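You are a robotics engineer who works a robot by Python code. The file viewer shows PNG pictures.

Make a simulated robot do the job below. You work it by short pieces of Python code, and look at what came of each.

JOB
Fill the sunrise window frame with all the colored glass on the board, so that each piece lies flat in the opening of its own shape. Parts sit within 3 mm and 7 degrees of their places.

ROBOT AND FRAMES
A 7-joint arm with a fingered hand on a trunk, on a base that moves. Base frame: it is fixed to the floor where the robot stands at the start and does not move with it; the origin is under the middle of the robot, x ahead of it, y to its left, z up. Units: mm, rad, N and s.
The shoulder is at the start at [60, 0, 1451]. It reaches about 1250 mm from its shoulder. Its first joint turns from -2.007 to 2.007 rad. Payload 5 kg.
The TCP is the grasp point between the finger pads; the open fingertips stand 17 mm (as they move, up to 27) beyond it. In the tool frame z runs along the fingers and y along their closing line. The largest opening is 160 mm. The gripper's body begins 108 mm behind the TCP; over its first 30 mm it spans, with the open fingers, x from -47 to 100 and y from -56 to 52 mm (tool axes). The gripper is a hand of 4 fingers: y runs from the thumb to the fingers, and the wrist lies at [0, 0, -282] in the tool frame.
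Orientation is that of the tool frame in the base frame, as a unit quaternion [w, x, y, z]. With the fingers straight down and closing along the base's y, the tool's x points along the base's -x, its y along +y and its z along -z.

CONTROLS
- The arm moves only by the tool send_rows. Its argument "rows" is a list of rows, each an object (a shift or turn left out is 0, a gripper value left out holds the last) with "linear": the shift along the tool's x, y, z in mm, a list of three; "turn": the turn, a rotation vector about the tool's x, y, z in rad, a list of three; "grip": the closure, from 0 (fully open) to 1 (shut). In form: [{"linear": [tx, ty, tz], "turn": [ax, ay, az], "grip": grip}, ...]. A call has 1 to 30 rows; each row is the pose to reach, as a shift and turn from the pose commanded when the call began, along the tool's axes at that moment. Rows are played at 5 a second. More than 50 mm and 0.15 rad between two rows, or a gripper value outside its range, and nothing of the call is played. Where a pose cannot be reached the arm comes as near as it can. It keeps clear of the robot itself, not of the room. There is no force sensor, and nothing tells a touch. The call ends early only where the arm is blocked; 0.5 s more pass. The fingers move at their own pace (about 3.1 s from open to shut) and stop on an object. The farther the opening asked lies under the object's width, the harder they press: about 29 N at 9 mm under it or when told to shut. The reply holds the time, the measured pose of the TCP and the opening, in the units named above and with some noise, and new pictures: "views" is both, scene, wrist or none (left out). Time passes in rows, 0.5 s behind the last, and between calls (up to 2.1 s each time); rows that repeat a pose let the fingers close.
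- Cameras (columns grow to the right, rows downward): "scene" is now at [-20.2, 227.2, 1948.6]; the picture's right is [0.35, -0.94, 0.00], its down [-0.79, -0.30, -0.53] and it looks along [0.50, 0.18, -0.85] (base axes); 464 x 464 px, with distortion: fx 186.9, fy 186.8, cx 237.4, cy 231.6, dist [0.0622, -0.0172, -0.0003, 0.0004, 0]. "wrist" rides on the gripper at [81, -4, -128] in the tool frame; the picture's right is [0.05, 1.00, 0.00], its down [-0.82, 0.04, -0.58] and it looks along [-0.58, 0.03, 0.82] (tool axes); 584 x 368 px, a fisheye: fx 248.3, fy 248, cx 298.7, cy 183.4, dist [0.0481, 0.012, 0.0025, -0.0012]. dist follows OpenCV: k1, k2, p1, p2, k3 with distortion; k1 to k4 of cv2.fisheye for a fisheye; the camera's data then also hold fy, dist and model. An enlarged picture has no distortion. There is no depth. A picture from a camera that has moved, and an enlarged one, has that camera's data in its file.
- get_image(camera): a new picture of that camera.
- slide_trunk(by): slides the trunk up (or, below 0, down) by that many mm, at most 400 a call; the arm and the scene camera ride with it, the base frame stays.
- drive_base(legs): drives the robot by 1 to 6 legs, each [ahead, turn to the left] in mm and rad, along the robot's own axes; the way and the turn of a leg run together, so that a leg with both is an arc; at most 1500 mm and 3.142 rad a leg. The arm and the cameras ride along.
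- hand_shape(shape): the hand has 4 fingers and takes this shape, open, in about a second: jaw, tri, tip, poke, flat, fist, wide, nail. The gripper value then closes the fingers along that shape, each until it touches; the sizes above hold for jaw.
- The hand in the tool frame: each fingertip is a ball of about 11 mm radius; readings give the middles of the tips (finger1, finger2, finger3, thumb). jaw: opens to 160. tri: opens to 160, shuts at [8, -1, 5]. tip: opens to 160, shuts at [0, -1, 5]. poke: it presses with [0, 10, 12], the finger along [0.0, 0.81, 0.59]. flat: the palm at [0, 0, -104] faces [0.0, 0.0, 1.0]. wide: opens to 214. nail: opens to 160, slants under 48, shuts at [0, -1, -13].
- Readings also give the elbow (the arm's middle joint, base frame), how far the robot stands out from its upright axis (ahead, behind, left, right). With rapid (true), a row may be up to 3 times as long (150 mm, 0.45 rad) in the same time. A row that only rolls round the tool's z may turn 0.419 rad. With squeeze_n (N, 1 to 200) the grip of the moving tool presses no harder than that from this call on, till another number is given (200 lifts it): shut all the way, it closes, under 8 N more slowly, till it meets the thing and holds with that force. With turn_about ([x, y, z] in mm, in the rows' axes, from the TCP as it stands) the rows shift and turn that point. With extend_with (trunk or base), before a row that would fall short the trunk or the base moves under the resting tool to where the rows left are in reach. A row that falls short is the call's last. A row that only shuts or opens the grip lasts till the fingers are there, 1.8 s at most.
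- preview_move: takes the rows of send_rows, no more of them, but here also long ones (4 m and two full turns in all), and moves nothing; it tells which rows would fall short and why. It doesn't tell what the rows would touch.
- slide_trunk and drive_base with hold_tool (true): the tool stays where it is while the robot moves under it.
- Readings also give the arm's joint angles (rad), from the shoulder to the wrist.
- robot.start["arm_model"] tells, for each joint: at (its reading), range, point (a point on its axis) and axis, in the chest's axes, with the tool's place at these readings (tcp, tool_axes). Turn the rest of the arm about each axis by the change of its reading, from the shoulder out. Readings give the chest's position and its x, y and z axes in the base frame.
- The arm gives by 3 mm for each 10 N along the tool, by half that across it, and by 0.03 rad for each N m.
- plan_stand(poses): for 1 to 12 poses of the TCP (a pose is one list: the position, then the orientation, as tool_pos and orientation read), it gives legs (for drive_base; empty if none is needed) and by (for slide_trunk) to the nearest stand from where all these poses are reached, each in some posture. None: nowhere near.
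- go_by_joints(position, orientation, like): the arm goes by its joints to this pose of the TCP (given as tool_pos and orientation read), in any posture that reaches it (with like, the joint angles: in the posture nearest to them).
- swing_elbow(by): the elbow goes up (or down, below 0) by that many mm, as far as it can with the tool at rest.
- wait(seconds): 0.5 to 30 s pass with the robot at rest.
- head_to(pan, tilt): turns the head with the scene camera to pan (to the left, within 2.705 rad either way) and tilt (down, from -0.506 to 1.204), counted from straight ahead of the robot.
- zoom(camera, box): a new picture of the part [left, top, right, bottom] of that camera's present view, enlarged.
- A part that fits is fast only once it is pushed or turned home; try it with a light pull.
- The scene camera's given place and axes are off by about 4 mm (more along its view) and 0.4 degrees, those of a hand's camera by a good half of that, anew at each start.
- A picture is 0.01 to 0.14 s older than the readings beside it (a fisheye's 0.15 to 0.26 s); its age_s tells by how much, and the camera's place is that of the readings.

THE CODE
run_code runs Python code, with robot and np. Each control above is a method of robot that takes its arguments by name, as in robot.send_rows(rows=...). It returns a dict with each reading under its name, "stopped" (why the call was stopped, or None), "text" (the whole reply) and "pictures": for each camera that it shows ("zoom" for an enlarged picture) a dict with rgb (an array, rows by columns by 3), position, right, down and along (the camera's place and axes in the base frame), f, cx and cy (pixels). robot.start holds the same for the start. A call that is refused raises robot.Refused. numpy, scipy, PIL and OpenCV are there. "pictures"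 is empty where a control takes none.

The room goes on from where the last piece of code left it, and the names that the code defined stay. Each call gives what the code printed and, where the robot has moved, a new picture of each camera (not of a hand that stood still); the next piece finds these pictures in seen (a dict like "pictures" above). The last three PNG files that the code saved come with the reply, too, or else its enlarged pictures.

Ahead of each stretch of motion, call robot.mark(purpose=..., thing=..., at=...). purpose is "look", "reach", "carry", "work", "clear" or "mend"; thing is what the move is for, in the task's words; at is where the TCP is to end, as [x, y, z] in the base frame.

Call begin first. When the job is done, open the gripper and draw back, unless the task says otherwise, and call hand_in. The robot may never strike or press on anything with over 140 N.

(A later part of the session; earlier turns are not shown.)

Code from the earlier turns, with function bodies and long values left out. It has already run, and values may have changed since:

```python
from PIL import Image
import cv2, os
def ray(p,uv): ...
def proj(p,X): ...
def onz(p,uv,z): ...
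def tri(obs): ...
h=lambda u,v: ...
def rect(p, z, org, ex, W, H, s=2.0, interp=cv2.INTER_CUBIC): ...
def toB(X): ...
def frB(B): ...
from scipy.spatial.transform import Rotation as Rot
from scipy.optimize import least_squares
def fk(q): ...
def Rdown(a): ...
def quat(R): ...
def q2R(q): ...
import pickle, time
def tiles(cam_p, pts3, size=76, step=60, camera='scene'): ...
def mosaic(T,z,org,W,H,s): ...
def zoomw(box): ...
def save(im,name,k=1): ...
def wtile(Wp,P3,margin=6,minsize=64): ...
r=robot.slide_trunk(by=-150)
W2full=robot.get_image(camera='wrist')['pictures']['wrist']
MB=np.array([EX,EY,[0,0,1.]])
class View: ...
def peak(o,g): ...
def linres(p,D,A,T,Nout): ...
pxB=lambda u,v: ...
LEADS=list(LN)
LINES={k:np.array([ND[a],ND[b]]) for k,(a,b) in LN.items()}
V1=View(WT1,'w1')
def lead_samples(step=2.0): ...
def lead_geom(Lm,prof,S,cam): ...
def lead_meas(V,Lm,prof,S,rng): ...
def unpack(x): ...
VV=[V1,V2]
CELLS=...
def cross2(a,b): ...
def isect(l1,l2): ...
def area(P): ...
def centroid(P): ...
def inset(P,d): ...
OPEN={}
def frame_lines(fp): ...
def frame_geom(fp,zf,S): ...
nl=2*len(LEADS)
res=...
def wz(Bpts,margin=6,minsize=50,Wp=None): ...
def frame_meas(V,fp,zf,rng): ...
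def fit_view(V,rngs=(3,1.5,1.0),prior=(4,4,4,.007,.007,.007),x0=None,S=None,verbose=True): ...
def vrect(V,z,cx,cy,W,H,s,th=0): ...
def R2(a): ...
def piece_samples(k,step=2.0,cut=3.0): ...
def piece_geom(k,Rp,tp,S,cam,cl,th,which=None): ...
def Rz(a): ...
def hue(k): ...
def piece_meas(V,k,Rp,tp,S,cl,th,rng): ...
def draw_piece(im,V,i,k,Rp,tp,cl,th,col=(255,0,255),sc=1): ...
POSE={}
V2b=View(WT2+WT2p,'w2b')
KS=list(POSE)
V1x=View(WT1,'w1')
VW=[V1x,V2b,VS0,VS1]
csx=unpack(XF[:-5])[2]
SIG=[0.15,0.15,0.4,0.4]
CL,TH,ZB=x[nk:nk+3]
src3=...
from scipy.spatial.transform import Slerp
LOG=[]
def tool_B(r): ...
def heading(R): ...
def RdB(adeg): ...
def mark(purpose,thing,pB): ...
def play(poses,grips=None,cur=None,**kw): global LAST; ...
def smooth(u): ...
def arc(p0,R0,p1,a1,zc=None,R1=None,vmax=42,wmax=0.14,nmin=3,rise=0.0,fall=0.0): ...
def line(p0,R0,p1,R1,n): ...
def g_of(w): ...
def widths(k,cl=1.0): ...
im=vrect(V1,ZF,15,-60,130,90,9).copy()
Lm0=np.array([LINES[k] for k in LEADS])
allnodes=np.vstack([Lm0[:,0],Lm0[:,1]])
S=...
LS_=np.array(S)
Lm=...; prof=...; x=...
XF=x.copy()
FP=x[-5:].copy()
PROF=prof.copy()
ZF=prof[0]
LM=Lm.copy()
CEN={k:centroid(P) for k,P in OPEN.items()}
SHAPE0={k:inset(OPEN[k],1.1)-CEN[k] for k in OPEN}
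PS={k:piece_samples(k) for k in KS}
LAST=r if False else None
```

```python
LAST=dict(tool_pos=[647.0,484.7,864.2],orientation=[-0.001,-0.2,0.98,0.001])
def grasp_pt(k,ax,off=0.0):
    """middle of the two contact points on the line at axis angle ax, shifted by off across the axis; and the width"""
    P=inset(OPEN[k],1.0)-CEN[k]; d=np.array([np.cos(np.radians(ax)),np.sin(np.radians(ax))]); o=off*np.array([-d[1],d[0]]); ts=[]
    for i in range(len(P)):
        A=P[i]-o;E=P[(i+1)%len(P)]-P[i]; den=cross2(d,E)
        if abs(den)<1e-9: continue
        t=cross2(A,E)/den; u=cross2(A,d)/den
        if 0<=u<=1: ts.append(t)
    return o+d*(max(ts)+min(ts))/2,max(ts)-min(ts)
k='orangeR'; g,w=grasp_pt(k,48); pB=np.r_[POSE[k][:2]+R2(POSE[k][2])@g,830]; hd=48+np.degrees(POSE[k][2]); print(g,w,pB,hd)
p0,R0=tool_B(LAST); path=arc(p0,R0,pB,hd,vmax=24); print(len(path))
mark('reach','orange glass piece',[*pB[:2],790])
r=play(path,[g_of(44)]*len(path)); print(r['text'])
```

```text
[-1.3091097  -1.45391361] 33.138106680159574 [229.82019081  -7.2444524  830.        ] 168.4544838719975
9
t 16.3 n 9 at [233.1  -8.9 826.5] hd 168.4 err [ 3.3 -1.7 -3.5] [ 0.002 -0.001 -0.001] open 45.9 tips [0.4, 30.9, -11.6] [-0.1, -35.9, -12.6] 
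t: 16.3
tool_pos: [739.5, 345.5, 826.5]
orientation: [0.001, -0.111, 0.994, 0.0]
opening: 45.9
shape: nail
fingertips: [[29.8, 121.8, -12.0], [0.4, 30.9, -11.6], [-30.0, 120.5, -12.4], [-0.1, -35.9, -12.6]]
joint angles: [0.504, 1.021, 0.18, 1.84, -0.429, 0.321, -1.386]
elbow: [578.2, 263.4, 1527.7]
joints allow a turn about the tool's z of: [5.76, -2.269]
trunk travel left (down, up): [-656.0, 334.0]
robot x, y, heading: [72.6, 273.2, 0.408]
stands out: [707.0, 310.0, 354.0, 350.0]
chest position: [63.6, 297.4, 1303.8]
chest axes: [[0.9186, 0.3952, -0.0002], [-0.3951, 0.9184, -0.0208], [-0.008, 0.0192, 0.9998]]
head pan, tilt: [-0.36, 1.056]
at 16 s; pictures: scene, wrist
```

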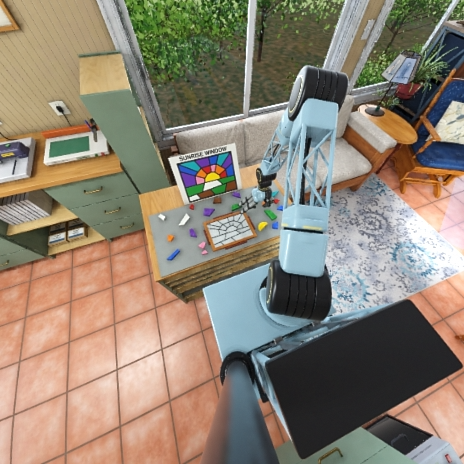

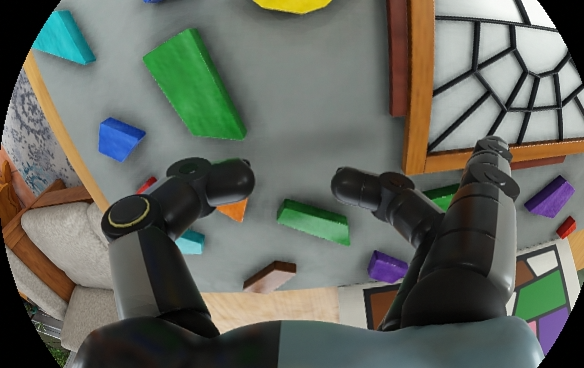

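```python
print({a:(b if a!='rgb' else b.shape) for a,b in seen['wrist'].items()})
rr=robot.get_image(camera='wrist'); print(rr['text']); WFULL=rr['pictures']['wrist']; print({a:(b if a!='rgb' else b.shape) for a,b in WFULL.items()})
print(proj(WFULL,frB([[*POSE['orangeR'][:2],789]])))
a=zoomw([160,130,420,250]); save(a['rgb'],'a.png',2)
SF=robot.get_image(camera='scene')['pictures']['scene']; uv=proj(SF,frB([[200,-5,830]]))[0]
b=robot.zoom(camera='scene',box=[int(uv[0]-30),int(uv[1]-30),int(uv[0]+30),int(uv[1]+30)])['pictures']['zoom']; save(b['rgb'],'b.png',2)
save(WFULL['rgb'],'c.png',2)
```

```text
{'position': array([661.1, 324.4, 954.4]), 'right': array([-2.699e-01,  9.629e-01, -3.000e-04]), 'down': array([0.7837, 0.2199, 0.5809]), 'along': array([ 0.5595,  0.1566, -0.814 ]), 'f': 248.3, 'cx': 298.7, 'cy': 183.4, 'fy': 248.0, 'dist': array([ 0.0481,  0.012 ,  0.0025, -0.0012]), 'model': 'fisheye', 'age_s': 0.178, 'rgb': (368, 584, 3)}
taken
{'position': array([661.1, 324.4, 954.4]), 'right': array([-2.699e-01,  9.629e-01, -3.000e-04]), 'down': array([0.7837, 0.2199, 0.5809]), 'along': array([ 0.5595,  0.1566, -0.814 ]), 'f': 248.3, 'cx': 298.7, 'cy': 183.4, 'fy': 248.0, 'dist': array([ 0.0481,  0.012 ,  0.0025, -0.0012]), 'model': 'fisheye', 'age_s': 0.178, 'rgb': (368, 584, 3)}
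[[305.01302883 144.32825201]]
at 16 s; pictures: a.png, b.png, c.png
```

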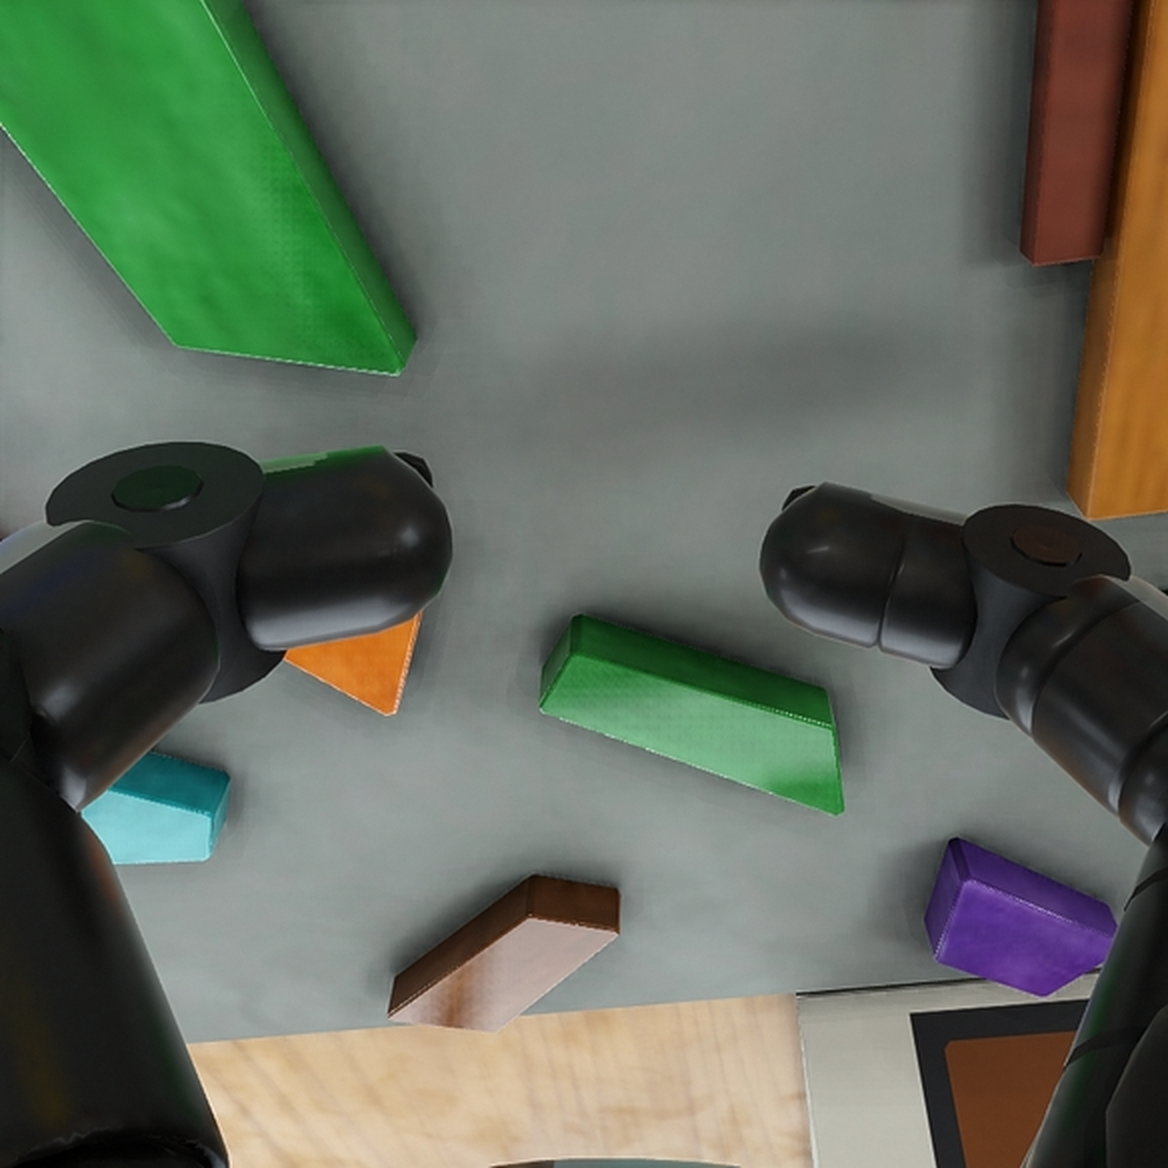

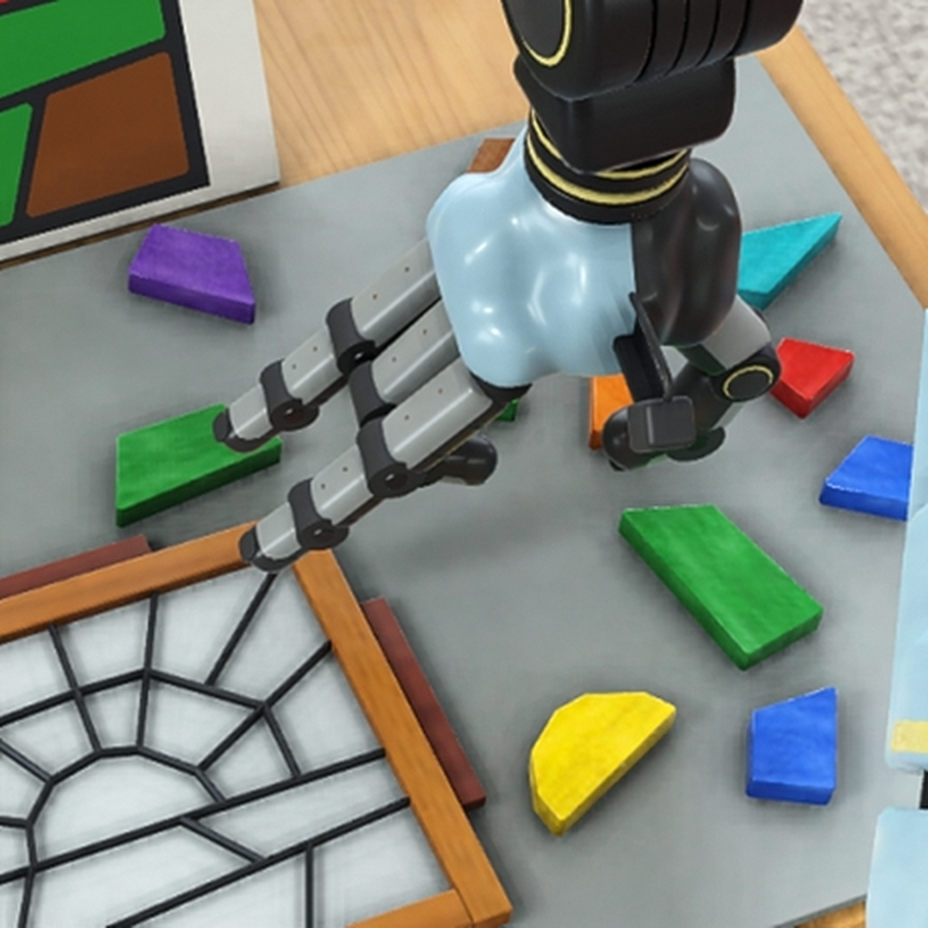

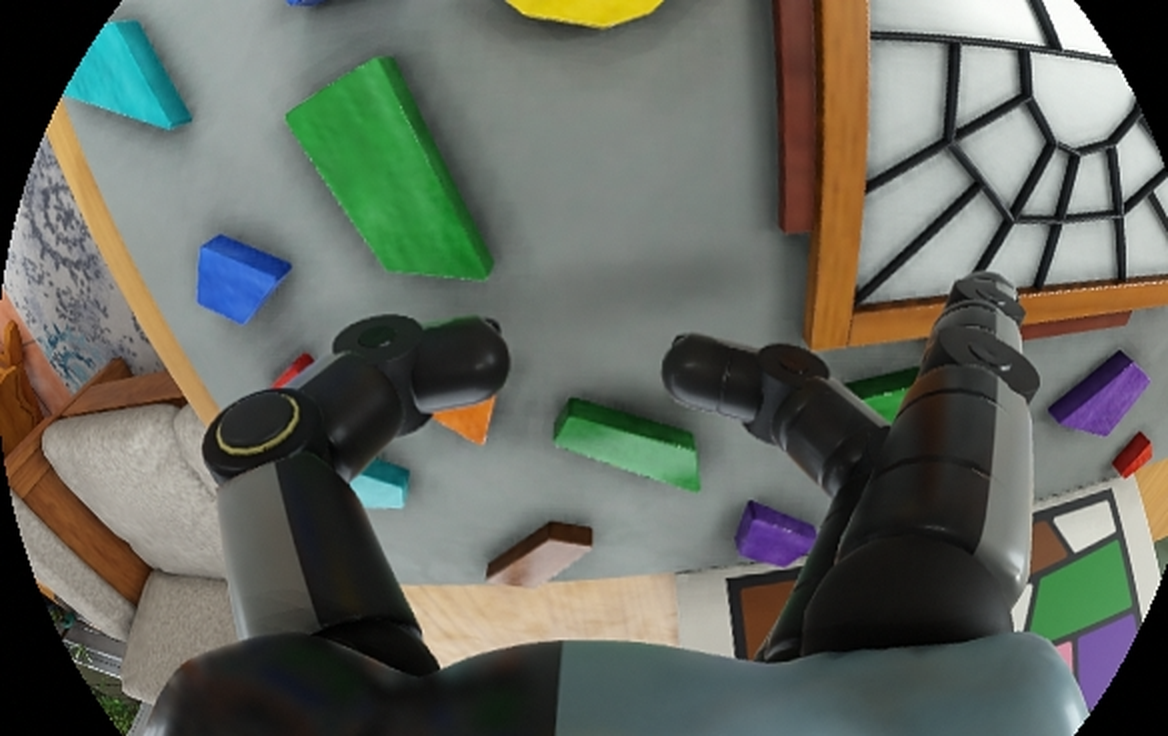

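```python
WT3=[zoomw([x,y,x+110,y+110]) for y in [0,80,160,200] for x in range(30,480,75)]
V3=View(WT3,'w3')
def fit_view2(V,keys,rngs=(4,2,1.2),prior=(2,2,2,.005,.005,.005),x0=None,leads=True,poses=None,zb=None):
    c=np.zeros(6) if x0 is None else np.array(x0,float); poses=poses or POSE
    for rng in rngs:
        V.set(c); M=[]
        for k in keys:
            p=poses[k]; a=(k,Rz(p[2]),np.r_[p[:2],ZB]); idx,D=piece_meas(V,*a,PS[k],CL,TH,rng)
            if len(idx)>8: M.append((a,idx,D))
        li,LD=lead_meas(V,LM,PROF,LS_[::3],min(rng,2)) if leads else ([],None)
        def rs(c,split=False):
            V.set(c); R=[linres(V.p,D@V.R,*piece_geom(*a,PS[a[0]][idx],V.p,CL,TH)[:3])/0.2 for a,idx,D in M]
            if len(li)>5: R.append(linres(V.p,LD@V.R,*lead_geom(LM,PROF,LS_[::3][li],V.p))/0.2)
            return R if split else np.concatenate(R+[c/np.array(prior)])
        c=least_squares(rs,c,loss='cauchy',x_scale=np.array(prior)).x
    R=rs(c,True); print(np.round(c,4).tolist(),[(n,len(r),float(np.round(np.median(np.abs(r))*0.2,2))) for n,r in zip([m[0][0] for m in M]+['leads'],R)])
    return c
c3=fit_view2(V3,['greenL','greenR','sun','blueT','tealR','brownL','purpleT','greenB','tealL'])
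im=vrect(V3,ZB+TH,260,20,360,300,3.5).copy()
for k,p in POSE.items():
    Q=SHAPE0[k]@R2(p[2]).T+p[:2]; cv2.polylines(im,[np.int32(np.c_[(Q[:,0]-260)*3.5+629.5,524.5-(Q[:,1]-20)*3.5]*16)],True,(255,0,255),1,cv2.LINE_AA,4)
save(im,'a.png')
print(proj(W2full,frB([[*POSE['orangeR'][:2],789]])))
save(np.ascontiguousarray(W2full['rgb'][90:220,80:240]),'b.png',5)
```

```text
[0.7969, 0.9062, -0.2194, -0.0001, 0.0, 0.0003] [('greenL', 107, 0.06), ('greenR', 87, 0.05), ('sun', 22, 0.43), ('blueT', 46, 0.06), ('tealR', 77, 0.05), ('brownL', 67, 0.18), ('purpleT', 71, 0.17), ('greenB', 19, 0.11), ('tealL', 27, 0.17), ('leads', 90, 0.07)]
[[143.86976236 153.45530181]]
at 16 s; pictures: a.png, b.png
```

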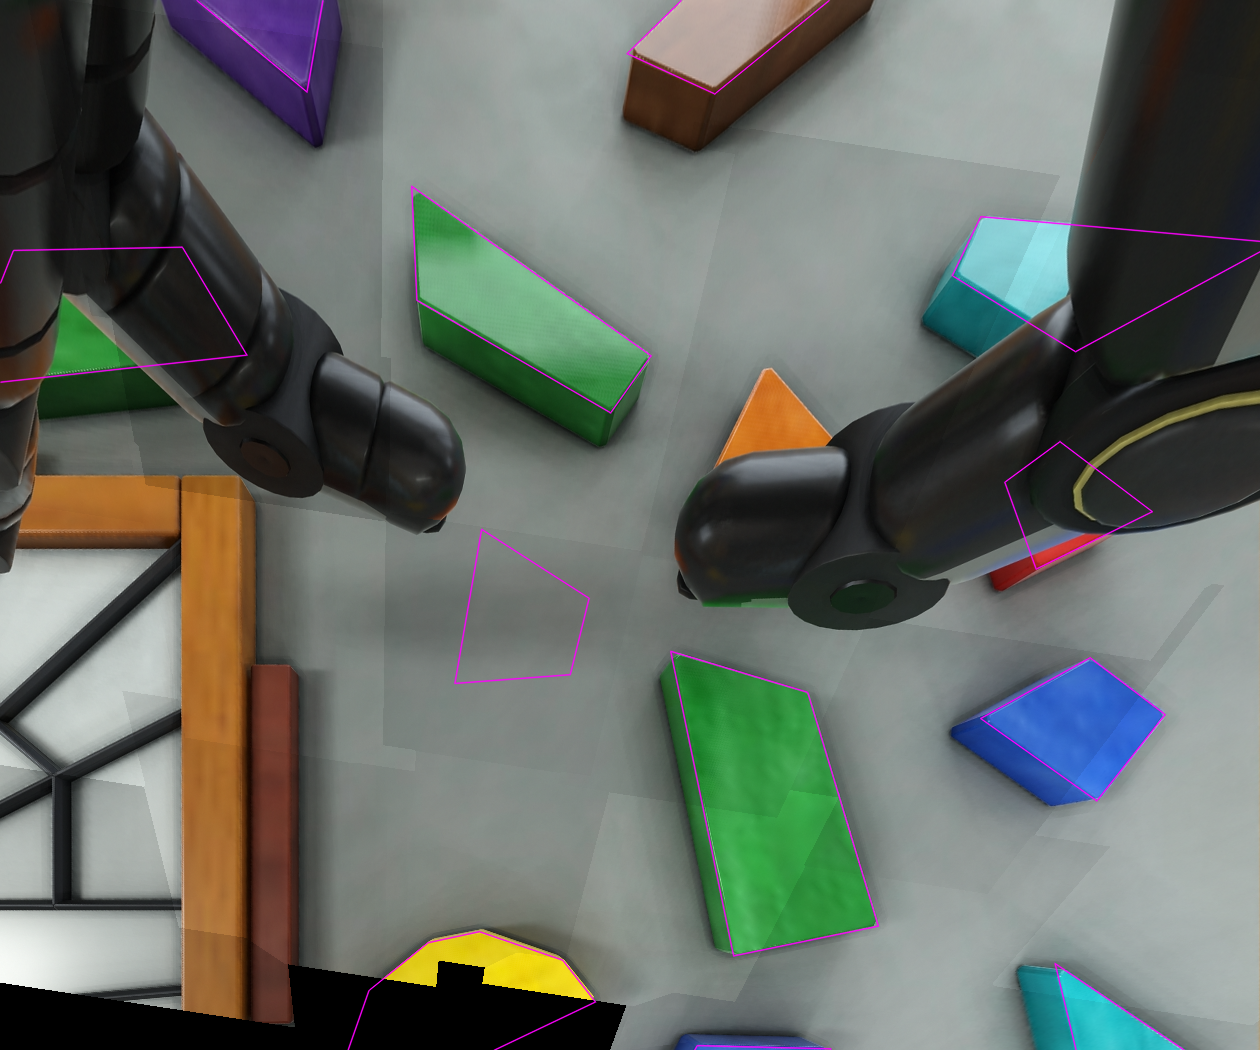

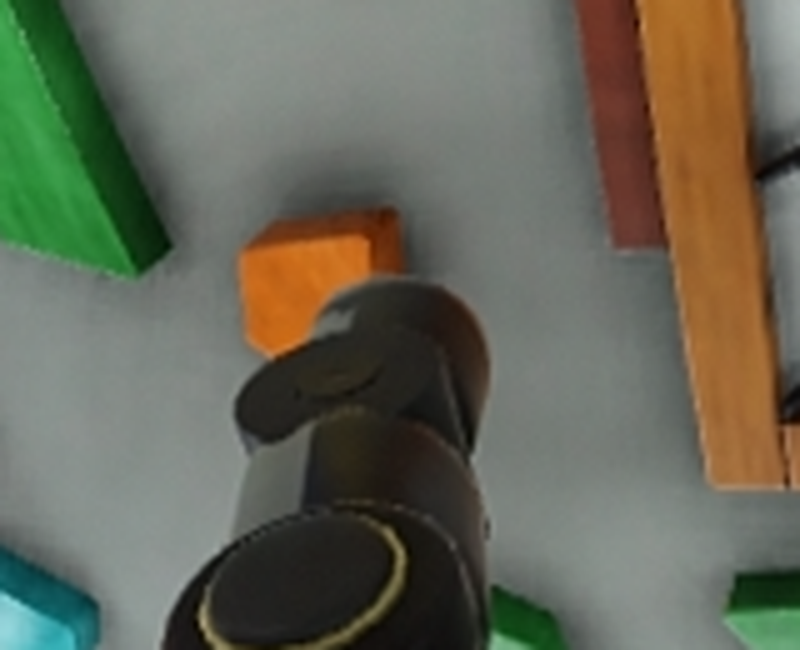

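```python
FA=zoomw([205,145,265,205]); FBz=zoomw([322,150,382,210]); 
pT,RT=tool_B(LAST); pTb=np.array(LAST['tool_pos']); RTb=q2R(LAST['orientation'])
camT=RTb.T@(WFULL['position']-pTb); RC=np.array([WFULL['right'],WFULL['down'],WFULL['along']])@RTb; print(camT,RC)
def tproj(t,X): 
    c=(np.atleast_2d(X)-camT)@RC.T; return np.c_[t['cx']+t['f']*c[:,0]/c[:,2],t['cy']+t['f']*c[:,1]/c[:,2]],c
for n,t,tip in [('a',FA,LAST['fingertips'][3]),('b',FBz,LAST['fingertips'][1])]:
    im=np.array(Image.fromarray((255*(t['rgb']/255.)**0.55).astype(np.uint8)).resize((1168,1168),Image.LANCZOS))
    uv,c=tproj(t,tip); print(uv*2,t['f'],11*t['f']/c[0,2]*2)
    cv2.circle(im,tuple(np.int32(uv[0]*2)),int(11*t['f']/c[0,2]*2),(255,0,0),1); cv2.circle(im,tuple(np.int32(uv[0]*2)),3,(255,0,0),-1)
    save(im,n+'.png')
uv=proj(SF,frB([[200,-5,830]]))[0]
pp=pTb+RTb@np.array([0,60,-10]); uv=proj(SF,pp)[0]
b=robot.zoom(camera='scene',box=[int(uv[0]-20),int(uv[1]-20),int(uv[0]+20),int(uv[1]+20)])['pictures']['zoom']; print(b['f']); save((255*(b['rgb']/255.)**0.6).astype(np.uint8),'c.png',2.5)
```

```text
[  80.86885615   -3.31444363 -128.06023024] [[ 5.08463848e-02  9.98717755e-01 -2.26824797e-05]
 [-8.14055352e-01  4.14786277e-02 -5.79292600e-01]
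 [-5.78643206e-01  2.95035253e-02  8.15145013e-01]]
[[603.19258298 667.48275443]] 2178.6 342.33303894545026
[[539.21375968 629.91105363]] 2178.6 336.33539850763975
2172.3
at 16 s; pictures: a.png, b.png, c.png
```

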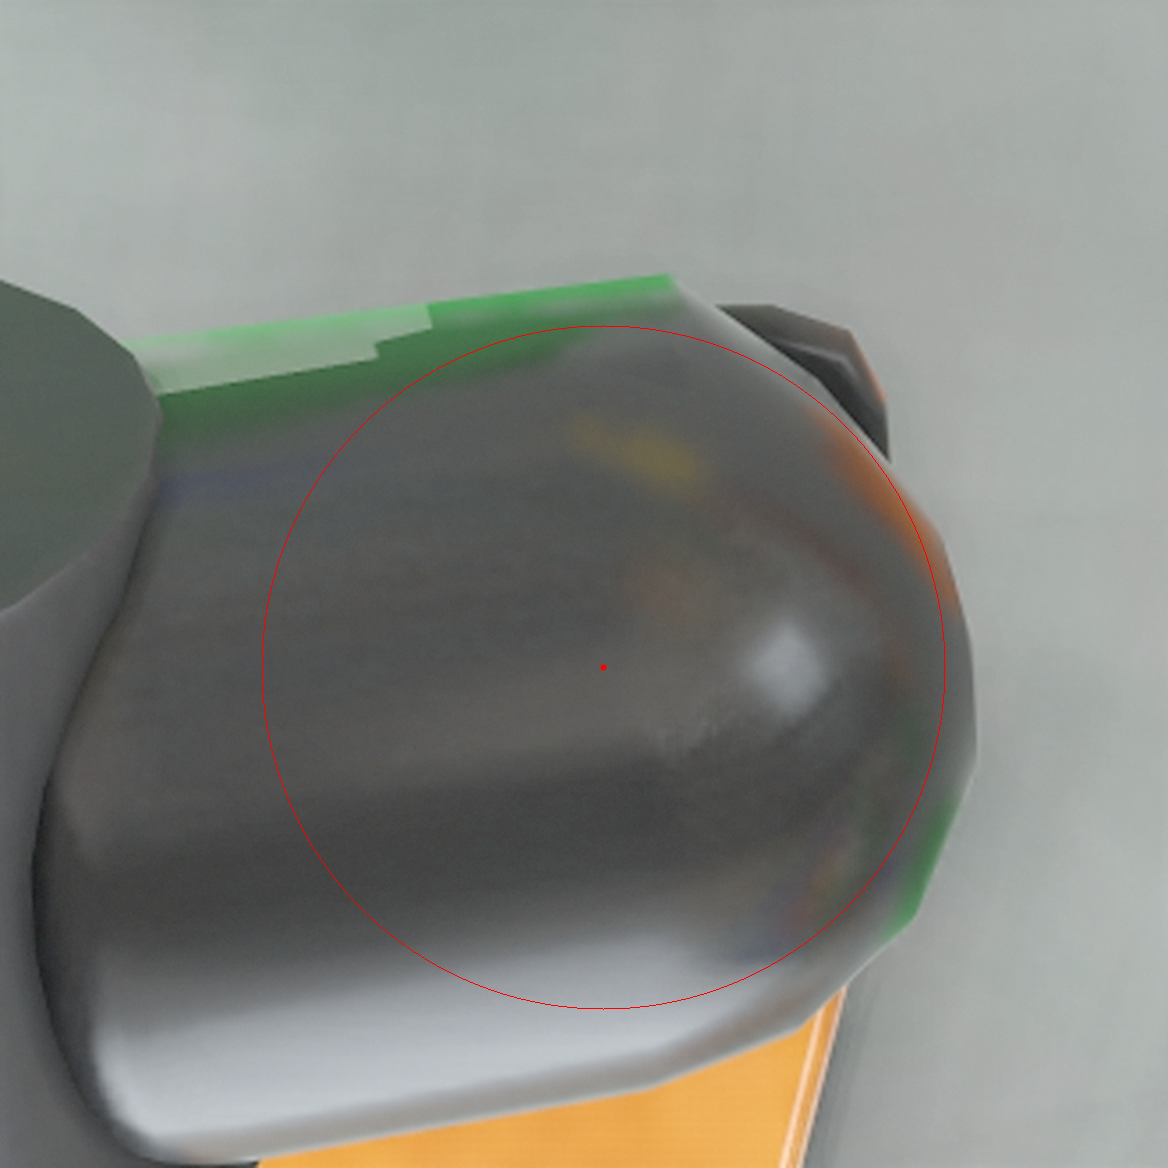

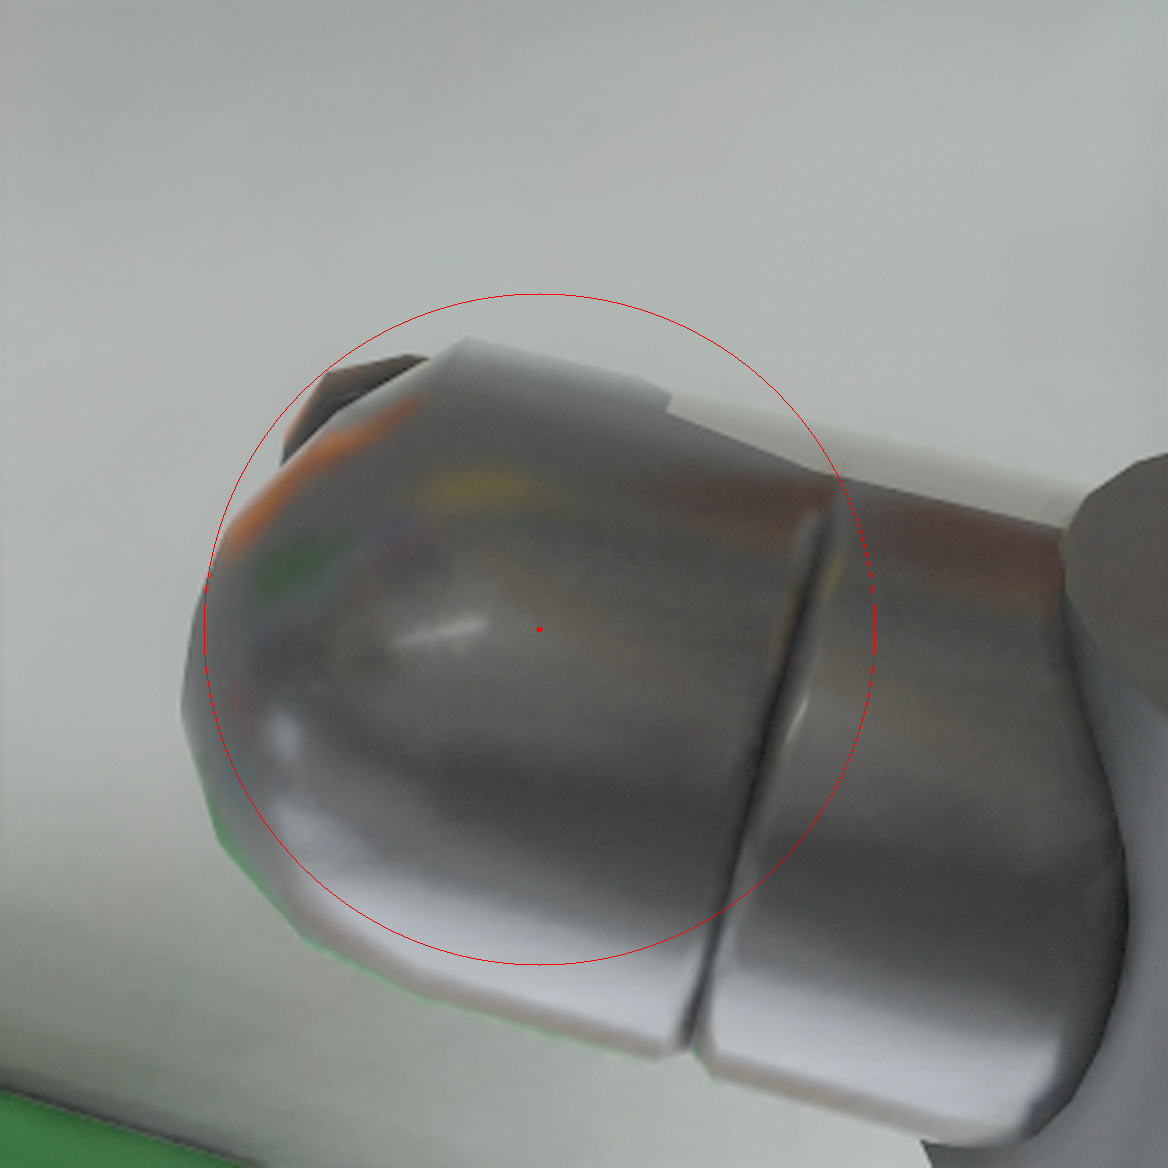

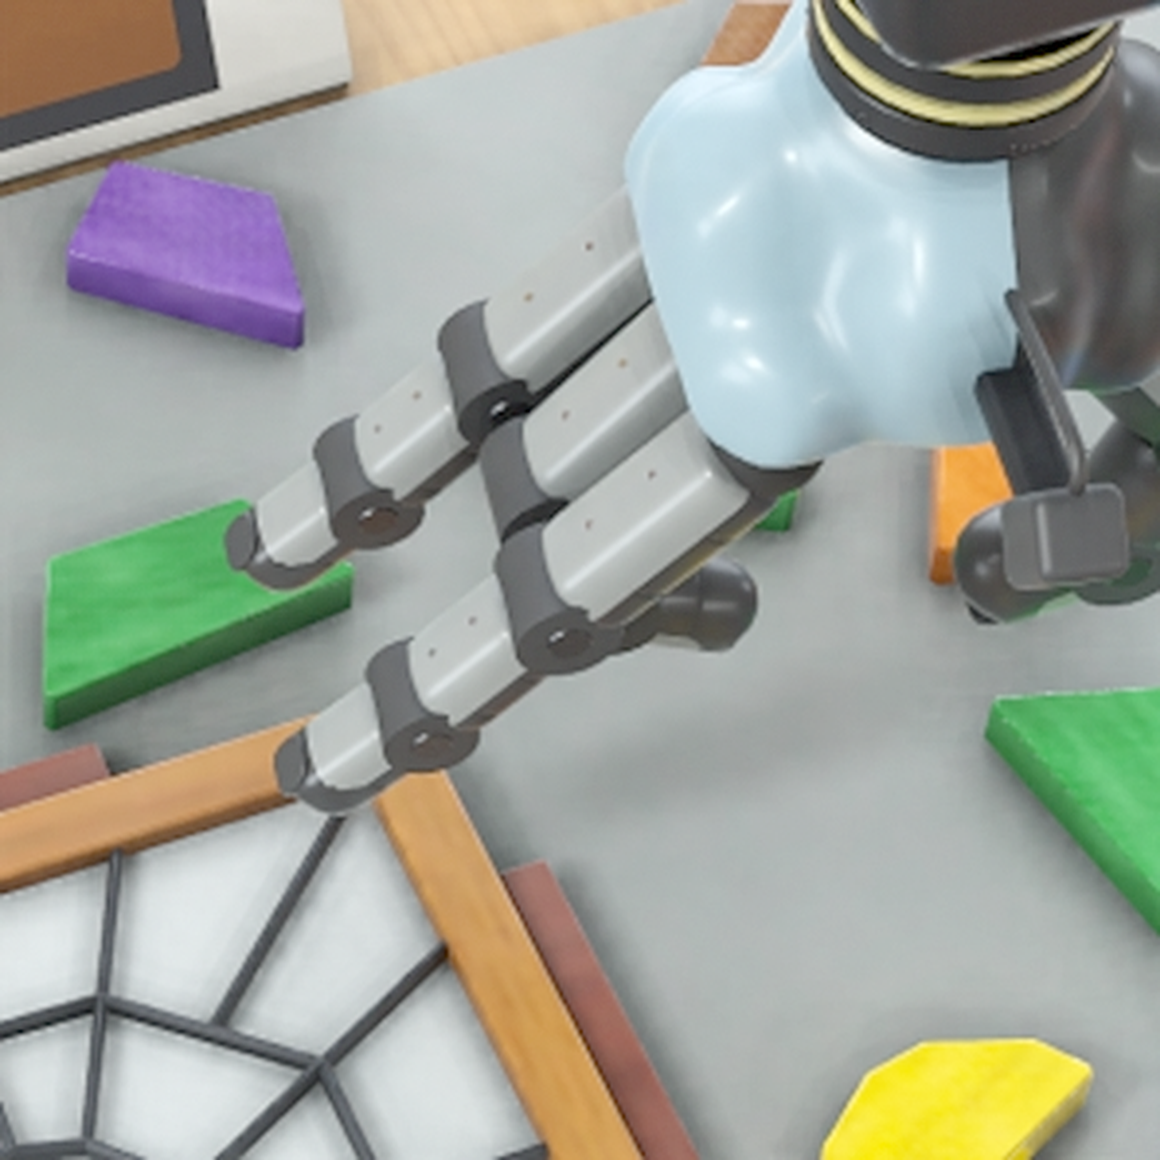

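```python
k='orangeR'; P=SHAPE0[k]; th0=POSE[k][2]; Q=P@R2(th0).T; iv=int(np.argmax(Q[:,1])); th=th0-np.radians(17.5)
POSE[k]=np.r_[np.array([299.6,66.0])-R2(th)@P[iv],th]; print(POSE[k],np.degrees(th))
HE=[(tool_B(dict(tool_pos=[646.8,485.5,1012.7],orientation=[-0.001,-0.2,0.98,0.001])),V1x.p.copy(),V1x.R.copy(),V1x.p0,V1x.R0),
    (tool_B(dict(tool_pos=[647.0,484.7,864.2],orientation=[-0.001,-0.2,0.98,0.001])),V2b.p.copy(),V2b.R.copy(),V2b.p0,V2b.R0),
    (tool_B(LAST),V3.p.copy(),V3.R.copy(),V3.p0,V3.R0)]
for (p,R),pc,Rc,pn,Rn in HE: print(np.round(R.T@(pn-p),2),np.round(Rn@R,4).tolist())
g,w=grasp_pt(k,48); pB=np.r_[POSE[k][:2]+R2(POSE[k][2])@g,818]; hd=48+np.degrees(POSE[k][2]); print(pB,hd)
p0,R0=tool_B(LAST); path=arc(p0,R0,pB,hd,vmax=22)
mark('reach','orange glass piece',[*pB[:2],785])
r=play(path); 
```

```text
[301.72260869  38.50321969   1.79689472] 102.95448387199748
[  81.68   -5.21 -128.49] [[0.0507, 0.9987, 0.0005], [-0.8142, 0.0416, -0.5791], [-0.5783, 0.0289, 0.8153]]
[  81.     -5.17 -126.79] [[0.0482, 0.9988, 0.0013], [-0.8132, 0.04, -0.5807], [-0.58, 0.0269, 0.8141]]
[  80.87   -3.31 -128.06] [[0.0509, 0.9987, -0.0], [-0.814, 0.0415, -0.5793], [-0.5786, 0.0295, 0.8151]]
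[303.43299017  37.55336275 818.        ] 150.95448387199747
t 17.7 n 5 at [301.8  37.3 818.3] hd 150.6 err [-1.6 -0.3  0.3] [ 0.     0.    -0.006] open 42.2 tips [-0.3, 32.4, -12.1] [0.1, -34.9, -14.4]
at 18 s; pictures: scene, wrist
```

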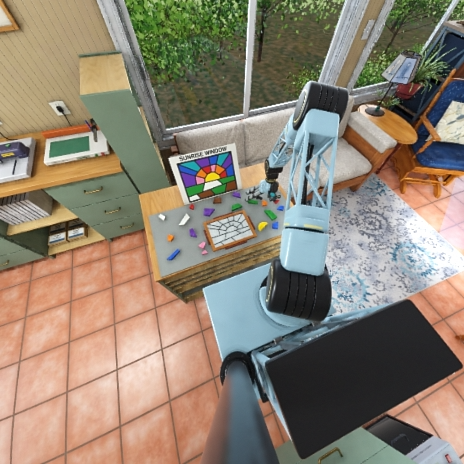

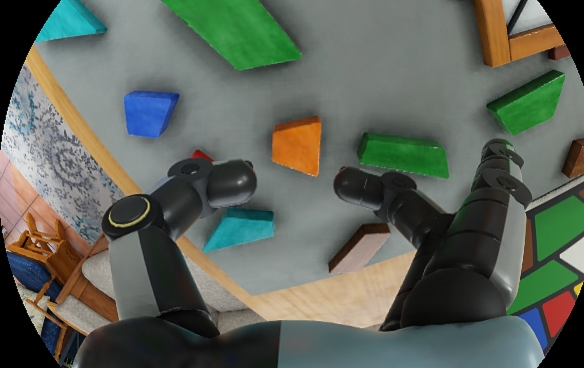

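```python
t0=time.time()
def look_tiles(center=True,wide=True):
    global WFULL
    WFULL=robot.get_image(camera='wrist')['pictures']['wrist']; T=[]
    if center: T.append(zoomw([222,75,372,225]))
    if wide:
        for b in [[70,0,230,160],[215,0,375,130],[350,0,510,160],[60,130,230,300],[200,170,380,320],[350,130,520,300]]: T.append(zoomw(b))
    return T
T=look_tiles(); print(time.time()-t0,[round(t['f']) for t in T])
V4=View(T,'w4')
c4=fit_view2(V4,['greenL','greenR','blueT','tealR','brownL','greenB','tealL'],leads=False)
def fit_flat(V,k,p,z,rngs=(4,2,1.2,0.8)):
    p=np.array(p,float)
    for rng in rngs:
        idx,D=piece_meas(V,k,Rz(p[2]),np.r_[p[:2],z],PS[k],CL,TH,rng)
        if len(idx)<6: return p,0,9
        s=least_squares(lambda p:linres(V.p,D@V.R,*piece_geom(k,Rz(p[2]),np.r_[p[:2],z],PS[k][idx],V.p,CL,TH)[:3])/0.2,p,loss='cauchy' if rng<3 else 'soft_l1',x_scale=[1,1,.03]); p=s.x
    return p,len(idx)/len(PS[k]),float(np.median(np.abs(s.fun))*0.2)
p,fr,e=fit_flat(V4,'orangeR',POSE['orangeR'],ZB); print(p,np.degrees(p[2]),fr,e); POSE['orangeR']=p
im=np.array(Image.fromarray(T[0]['rgb']).resize((1168,1168),Image.LANCZOS)); draw_piece(im,V4,0,'orangeR',Rz(p[2]),np.r_[p[:2],ZB],CL,TH,sc=2); save(im,'a.png')
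HE.append((tool_B(LAST),V4.p.copy(),V4.R.copy(),V4.p0,V4.R0))
```

```text
7.373087644577026 [889, 472, 739, 522, 513, 705, 561]
[0.2489, 1.8876, -0.9583, -0.0035, 0.0007, 0.0097] [('greenL', 95, 0.18), ('greenR', 87, 0.1), ('blueT', 53, 0.07), ('tealR', 38, 0.02), ('brownL', 72, 0.18), ('greenB', 49, 0.13), ('tealL', 90, 0.07)]
[301.27579045  38.95717288   1.82024858] 104.292561094117 1.0 0.10804900680081175
at 18 s; pictures: a.png
```

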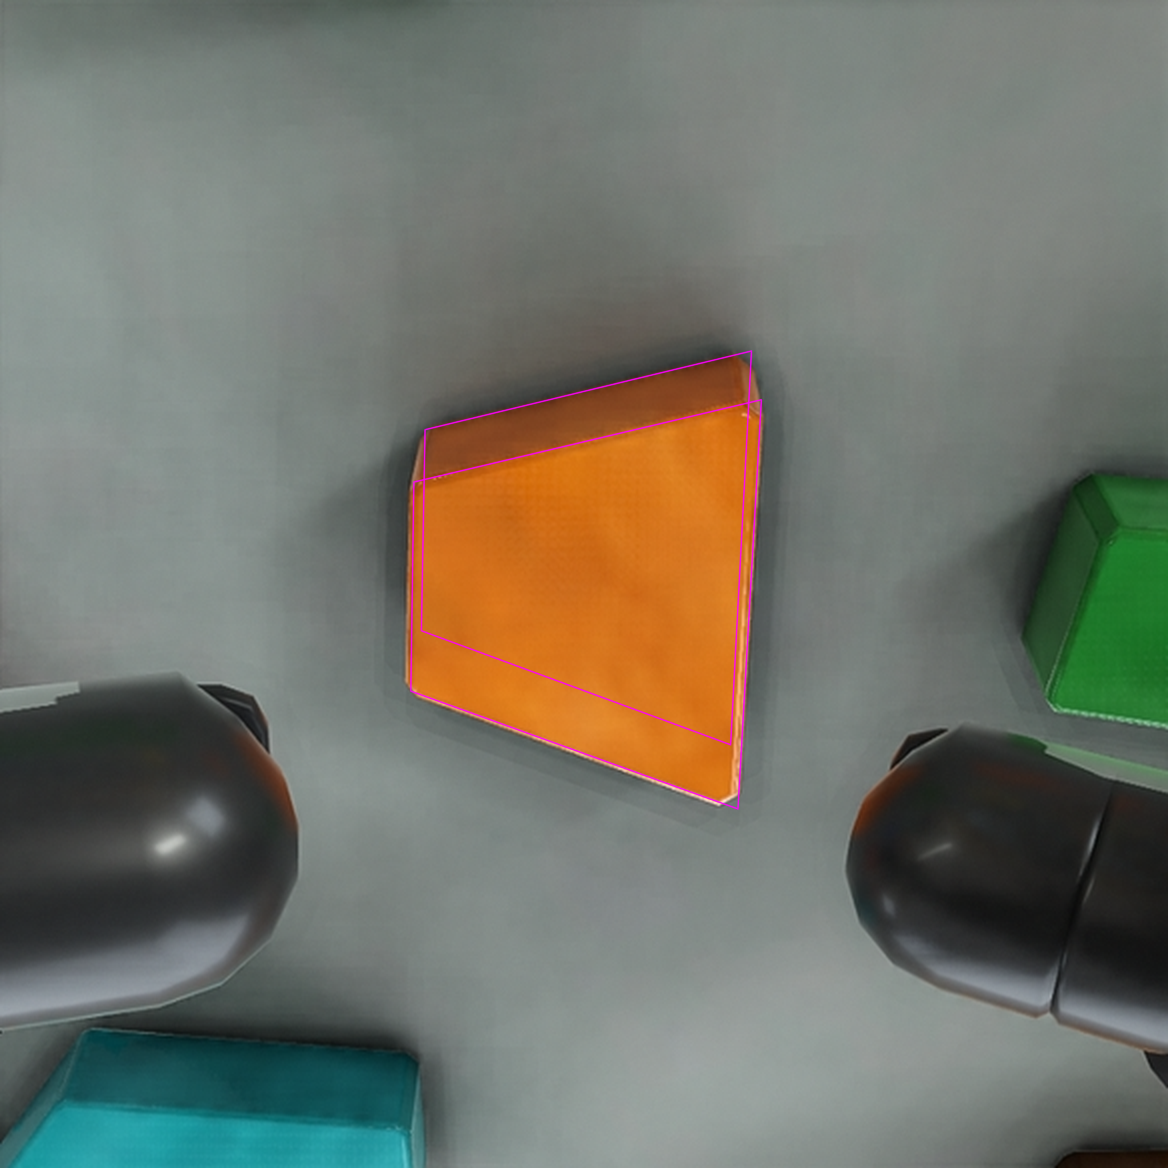

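```python
camTn=np.array([81.,-4.2,-128.]); RCn=np.mean([Rn@R for (p,R),pc,Rc,pn,Rn in HE],0); U,_,Vt=np.linalg.svd(RCn); RCn=U@Vt
def tool_of(V,nom=False):
    R=(V.R0 if nom else V.R).T@RCn; return (V.p0 if nom else V.p)-R@camTn,R
def backx(t,uv,x0=0):
    d=np.array([(uv[0]-t['cx'])/t['f'],(uv[1]-t['cy'])/t['f'],1])@RCn; return camTn+d*(x0-camTn[0])/d[0]
print('nails',backx(FA,h(888,460)),backx(FBz,h(283,460)),'ball fronts',backx(FA,h(976,720)),backx(FBz,h(181,700)))
pv,Rv=tool_of(V4); pn,Rn=tool_of(V4,True); print(pv,heading(Rv),pn,heading(Rn),tool_B(LAST)[0])
k='orangeR'; g,w=grasp_pt(k,48); hd=48+np.degrees(POSE[k][2]); Rg=RdB(hd)
pG=np.r_[POSE[k][:2]+R2(POSE[k][2])@g,ZB+TH-6+1.0]-Rg@np.array([0,-1,0]); print(pG,hd)
cur=((pv+pn)/2,Rn)
def ease(p0,R0,p1,R1,fr):
    sl=Slerp([0,1],Rot.from_matrix([R0,R1])); return [(np.array(p0)+(np.array(p1)-p0)*f,sl(f).as_matrix()) for f in fr]
r=play(ease(*cur,pG,Rg,[.3,.65,.88,.98,1.0]),cur=cur)
T=look_tiles(); V5=View(T,'w5'); c5=fit_view2(V5,['orangeR','greenL','greenR','blueT','tealR','brownL','greenB','tealL'],leads=False)
pv,Rv=tool_of(V5); print(pv-pG,Rot.from_matrix(Rv@Rg.T).as_rotvec())
HE.append((tool_B(LAST),V5.p.copy(),V5.R.copy(),V5.p0,V5.R0))
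save(T[0]['rgb'],'a.png',2)
```

```text
nails [  0.         -29.92771308   0.81915043] [ 0.         22.85287605 -0.99997639] ball fronts [  0.         -24.68790173 -14.47673892] [  0.          17.77567592 -15.488135  ]
[301.40427163  39.11651691 816.50073722] 151.27557290600086 [301.95345903  37.33885717 817.74140449] 150.71725802649215 [301.84540216  37.26635211 818.3       ]
[302.12255306  38.51247232 784.14179739] 152.292561094117
t 19.0 n 5 at [303.2  37.6 784.2] hd 152.2 err [ 1.1 -0.9  0.1] [ 0.001 -0.003 -0.001] open 42.2 tips [-0.3, 32.4, -12.1] [0.1, -34.9, -14.4] 
[1.4251, 4.4373, 0.9603, -0.0032, 0.0014, 0.0001] [('orangeR', 55, 0.09), ('greenL', 76, 0.17), ('greenR', 60, 0.09), ('blueT', 53, 0.06), ('brownL', 63, 0.31), ('greenB', 23, 0.09), ('tealL', 90, 0.1)]
[1.71592784 2.64626366 0.22309223] [-0.004211   -0.00040653  0.00143845]
at 19 s; pictures: scene, wrist, a.png
```

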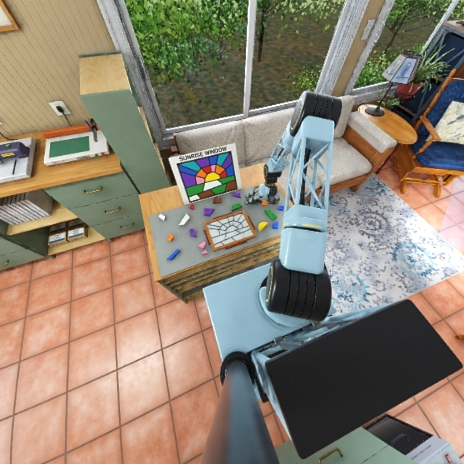

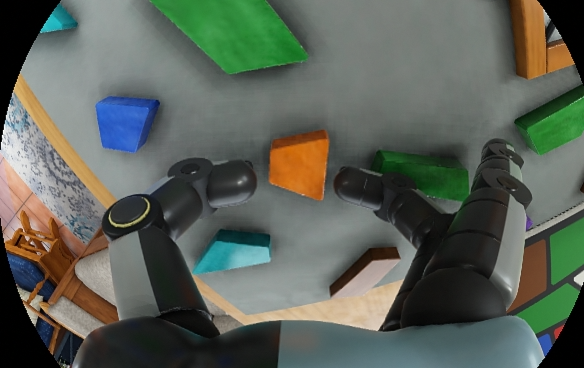

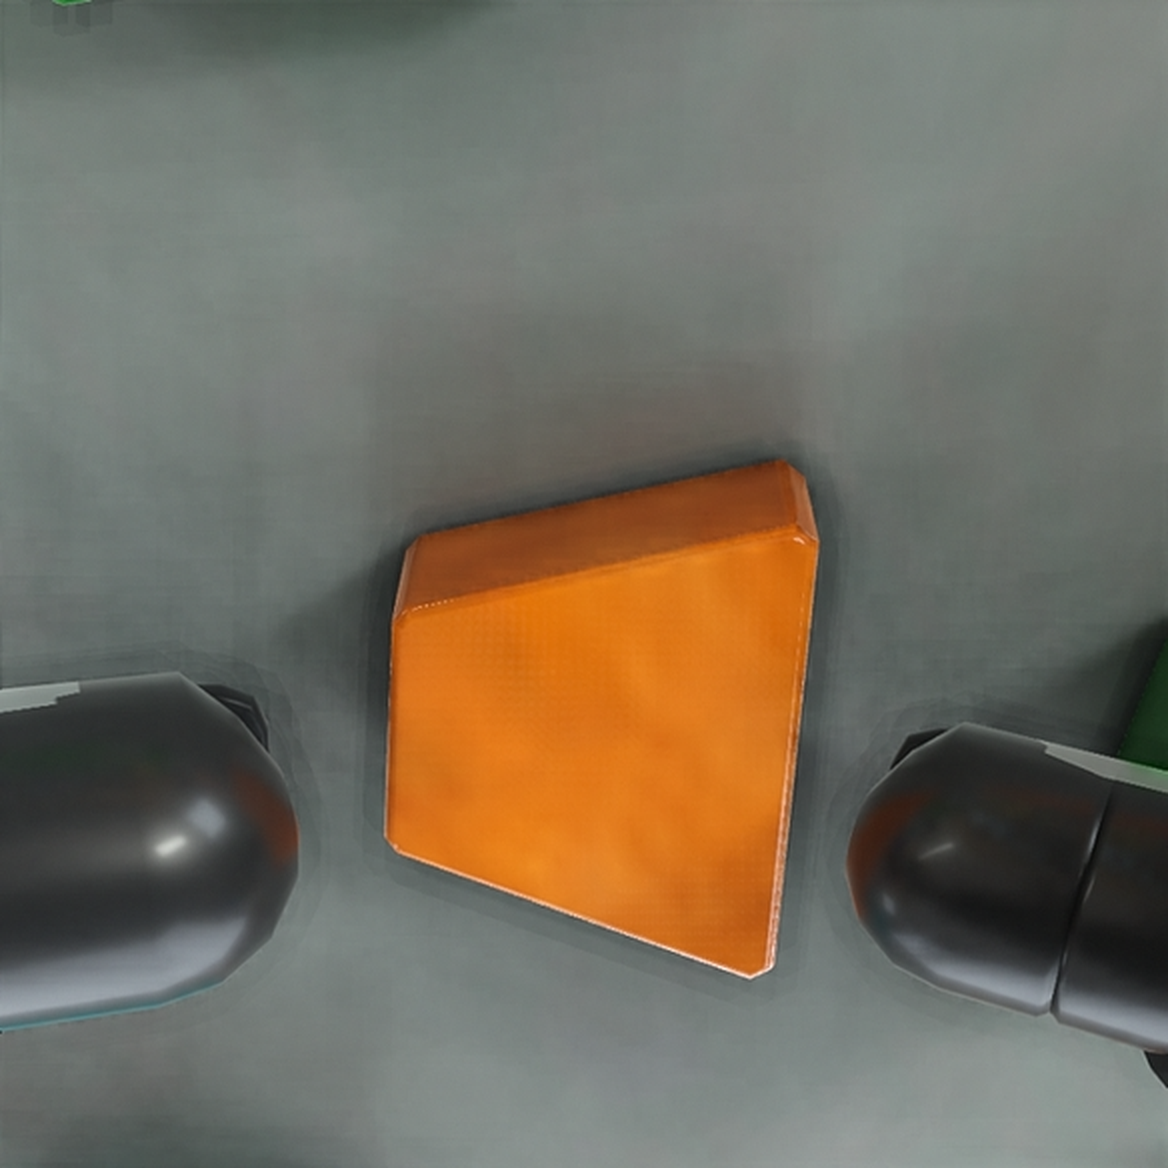

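```python
PINCH=np.array([-1.0,-3.3,0.5])
cur=tool_of(V5)
pG=np.r_[POSE[k][:2]+R2(POSE[k][2])@g,ZB+TH-5.3]-Rg@PINCH; print(pG-cur[0])
r=play([(pG,Rg)]*3,[None,1.0,1.0],cur=cur,squeeze_n=8); print(r['text'])
T=look_tiles(); V6=View(T,'w6'); c6=fit_view2(V6,['greenL','greenR','blueT','tealR','brownL','greenB','tealL'],leads=False,x0=c5)
pv,Rv=tool_of(V6); print(pv-pG,Rot.from_matrix(Rv@Rg.T).as_rotvec())
HE.append((tool_B(LAST),V6.p.copy(),V6.R.copy(),V6.p0,V6.R0))
print(fit_flat(V6,k,POSE[k],ZB),POSE[k])
save(T[0]['rgb'],'a.png',2)
```

```text
[-4.21715135 -2.46219583 -0.02309223]
t 20.9 n 3 at [297.5  36.3 786.1] hd 152.2 err [-2.2 -2.4  1.8] [ 0.005  0.002 -0.001] open 24.8 tips [0.0, 22.2, -11.8] [0.9, -27.5, -13.9] 
t: 20.9
tool_pos: [807.2, 305.5, 786.1]
orientation: [0.002, 0.03, 1.0, 0.002]
opening: 24.8
shape: nail
fingertips: [[30.2, 112.2, -4.1], [0.0, 22.2, -11.8], [-30.1, 112.7, -5.8], [0.9, -27.5, -13.9]]
joint angles: [0.55, 1.152, 0.168, 1.609, -0.326, 0.412, -1.283]
elbow: [599.2, 235.3, 1463.0]
joints allow a turn about the tool's z of: [5.411, -2.269]
trunk travel left (down, up): [-656.0, 334.0]
robot x, y, heading: [72.6, 273.2, 0.408]
stands out: [782.0, 310.0, 354.0, 350.0]
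chest position: [63.4, 297.4, 1303.9]
chest axes: [[0.9186, 0.3952, -0.0001], [-0.3951, 0.9184, -0.0209], [-0.0082, 0.0192, 0.9998]]
head pan, tilt: [-0.36, 1.056]
[1.0031, 1.69, -1.4475, -0.002, 0.0009, -0.0004] [('greenL', 77, 0.11), ('greenR', 52, 0.1), ('blueT', 53, 0.04), ('brownL', 64, 0.32), ('greenB', 27, 0.06), ('tealL', 86, 0.13)]
[-0.19580343  0.0853527   0.78883738] [0.00347775 0.0053356  0.00160775]
(array([301.67620037,  38.85870327,   1.82821219]), 0.9090909090909091, 0.12296779653653456) [301.27579045  38.95717288   1.82024858]
at 21 s; pictures: scene, wrist, a.png
```

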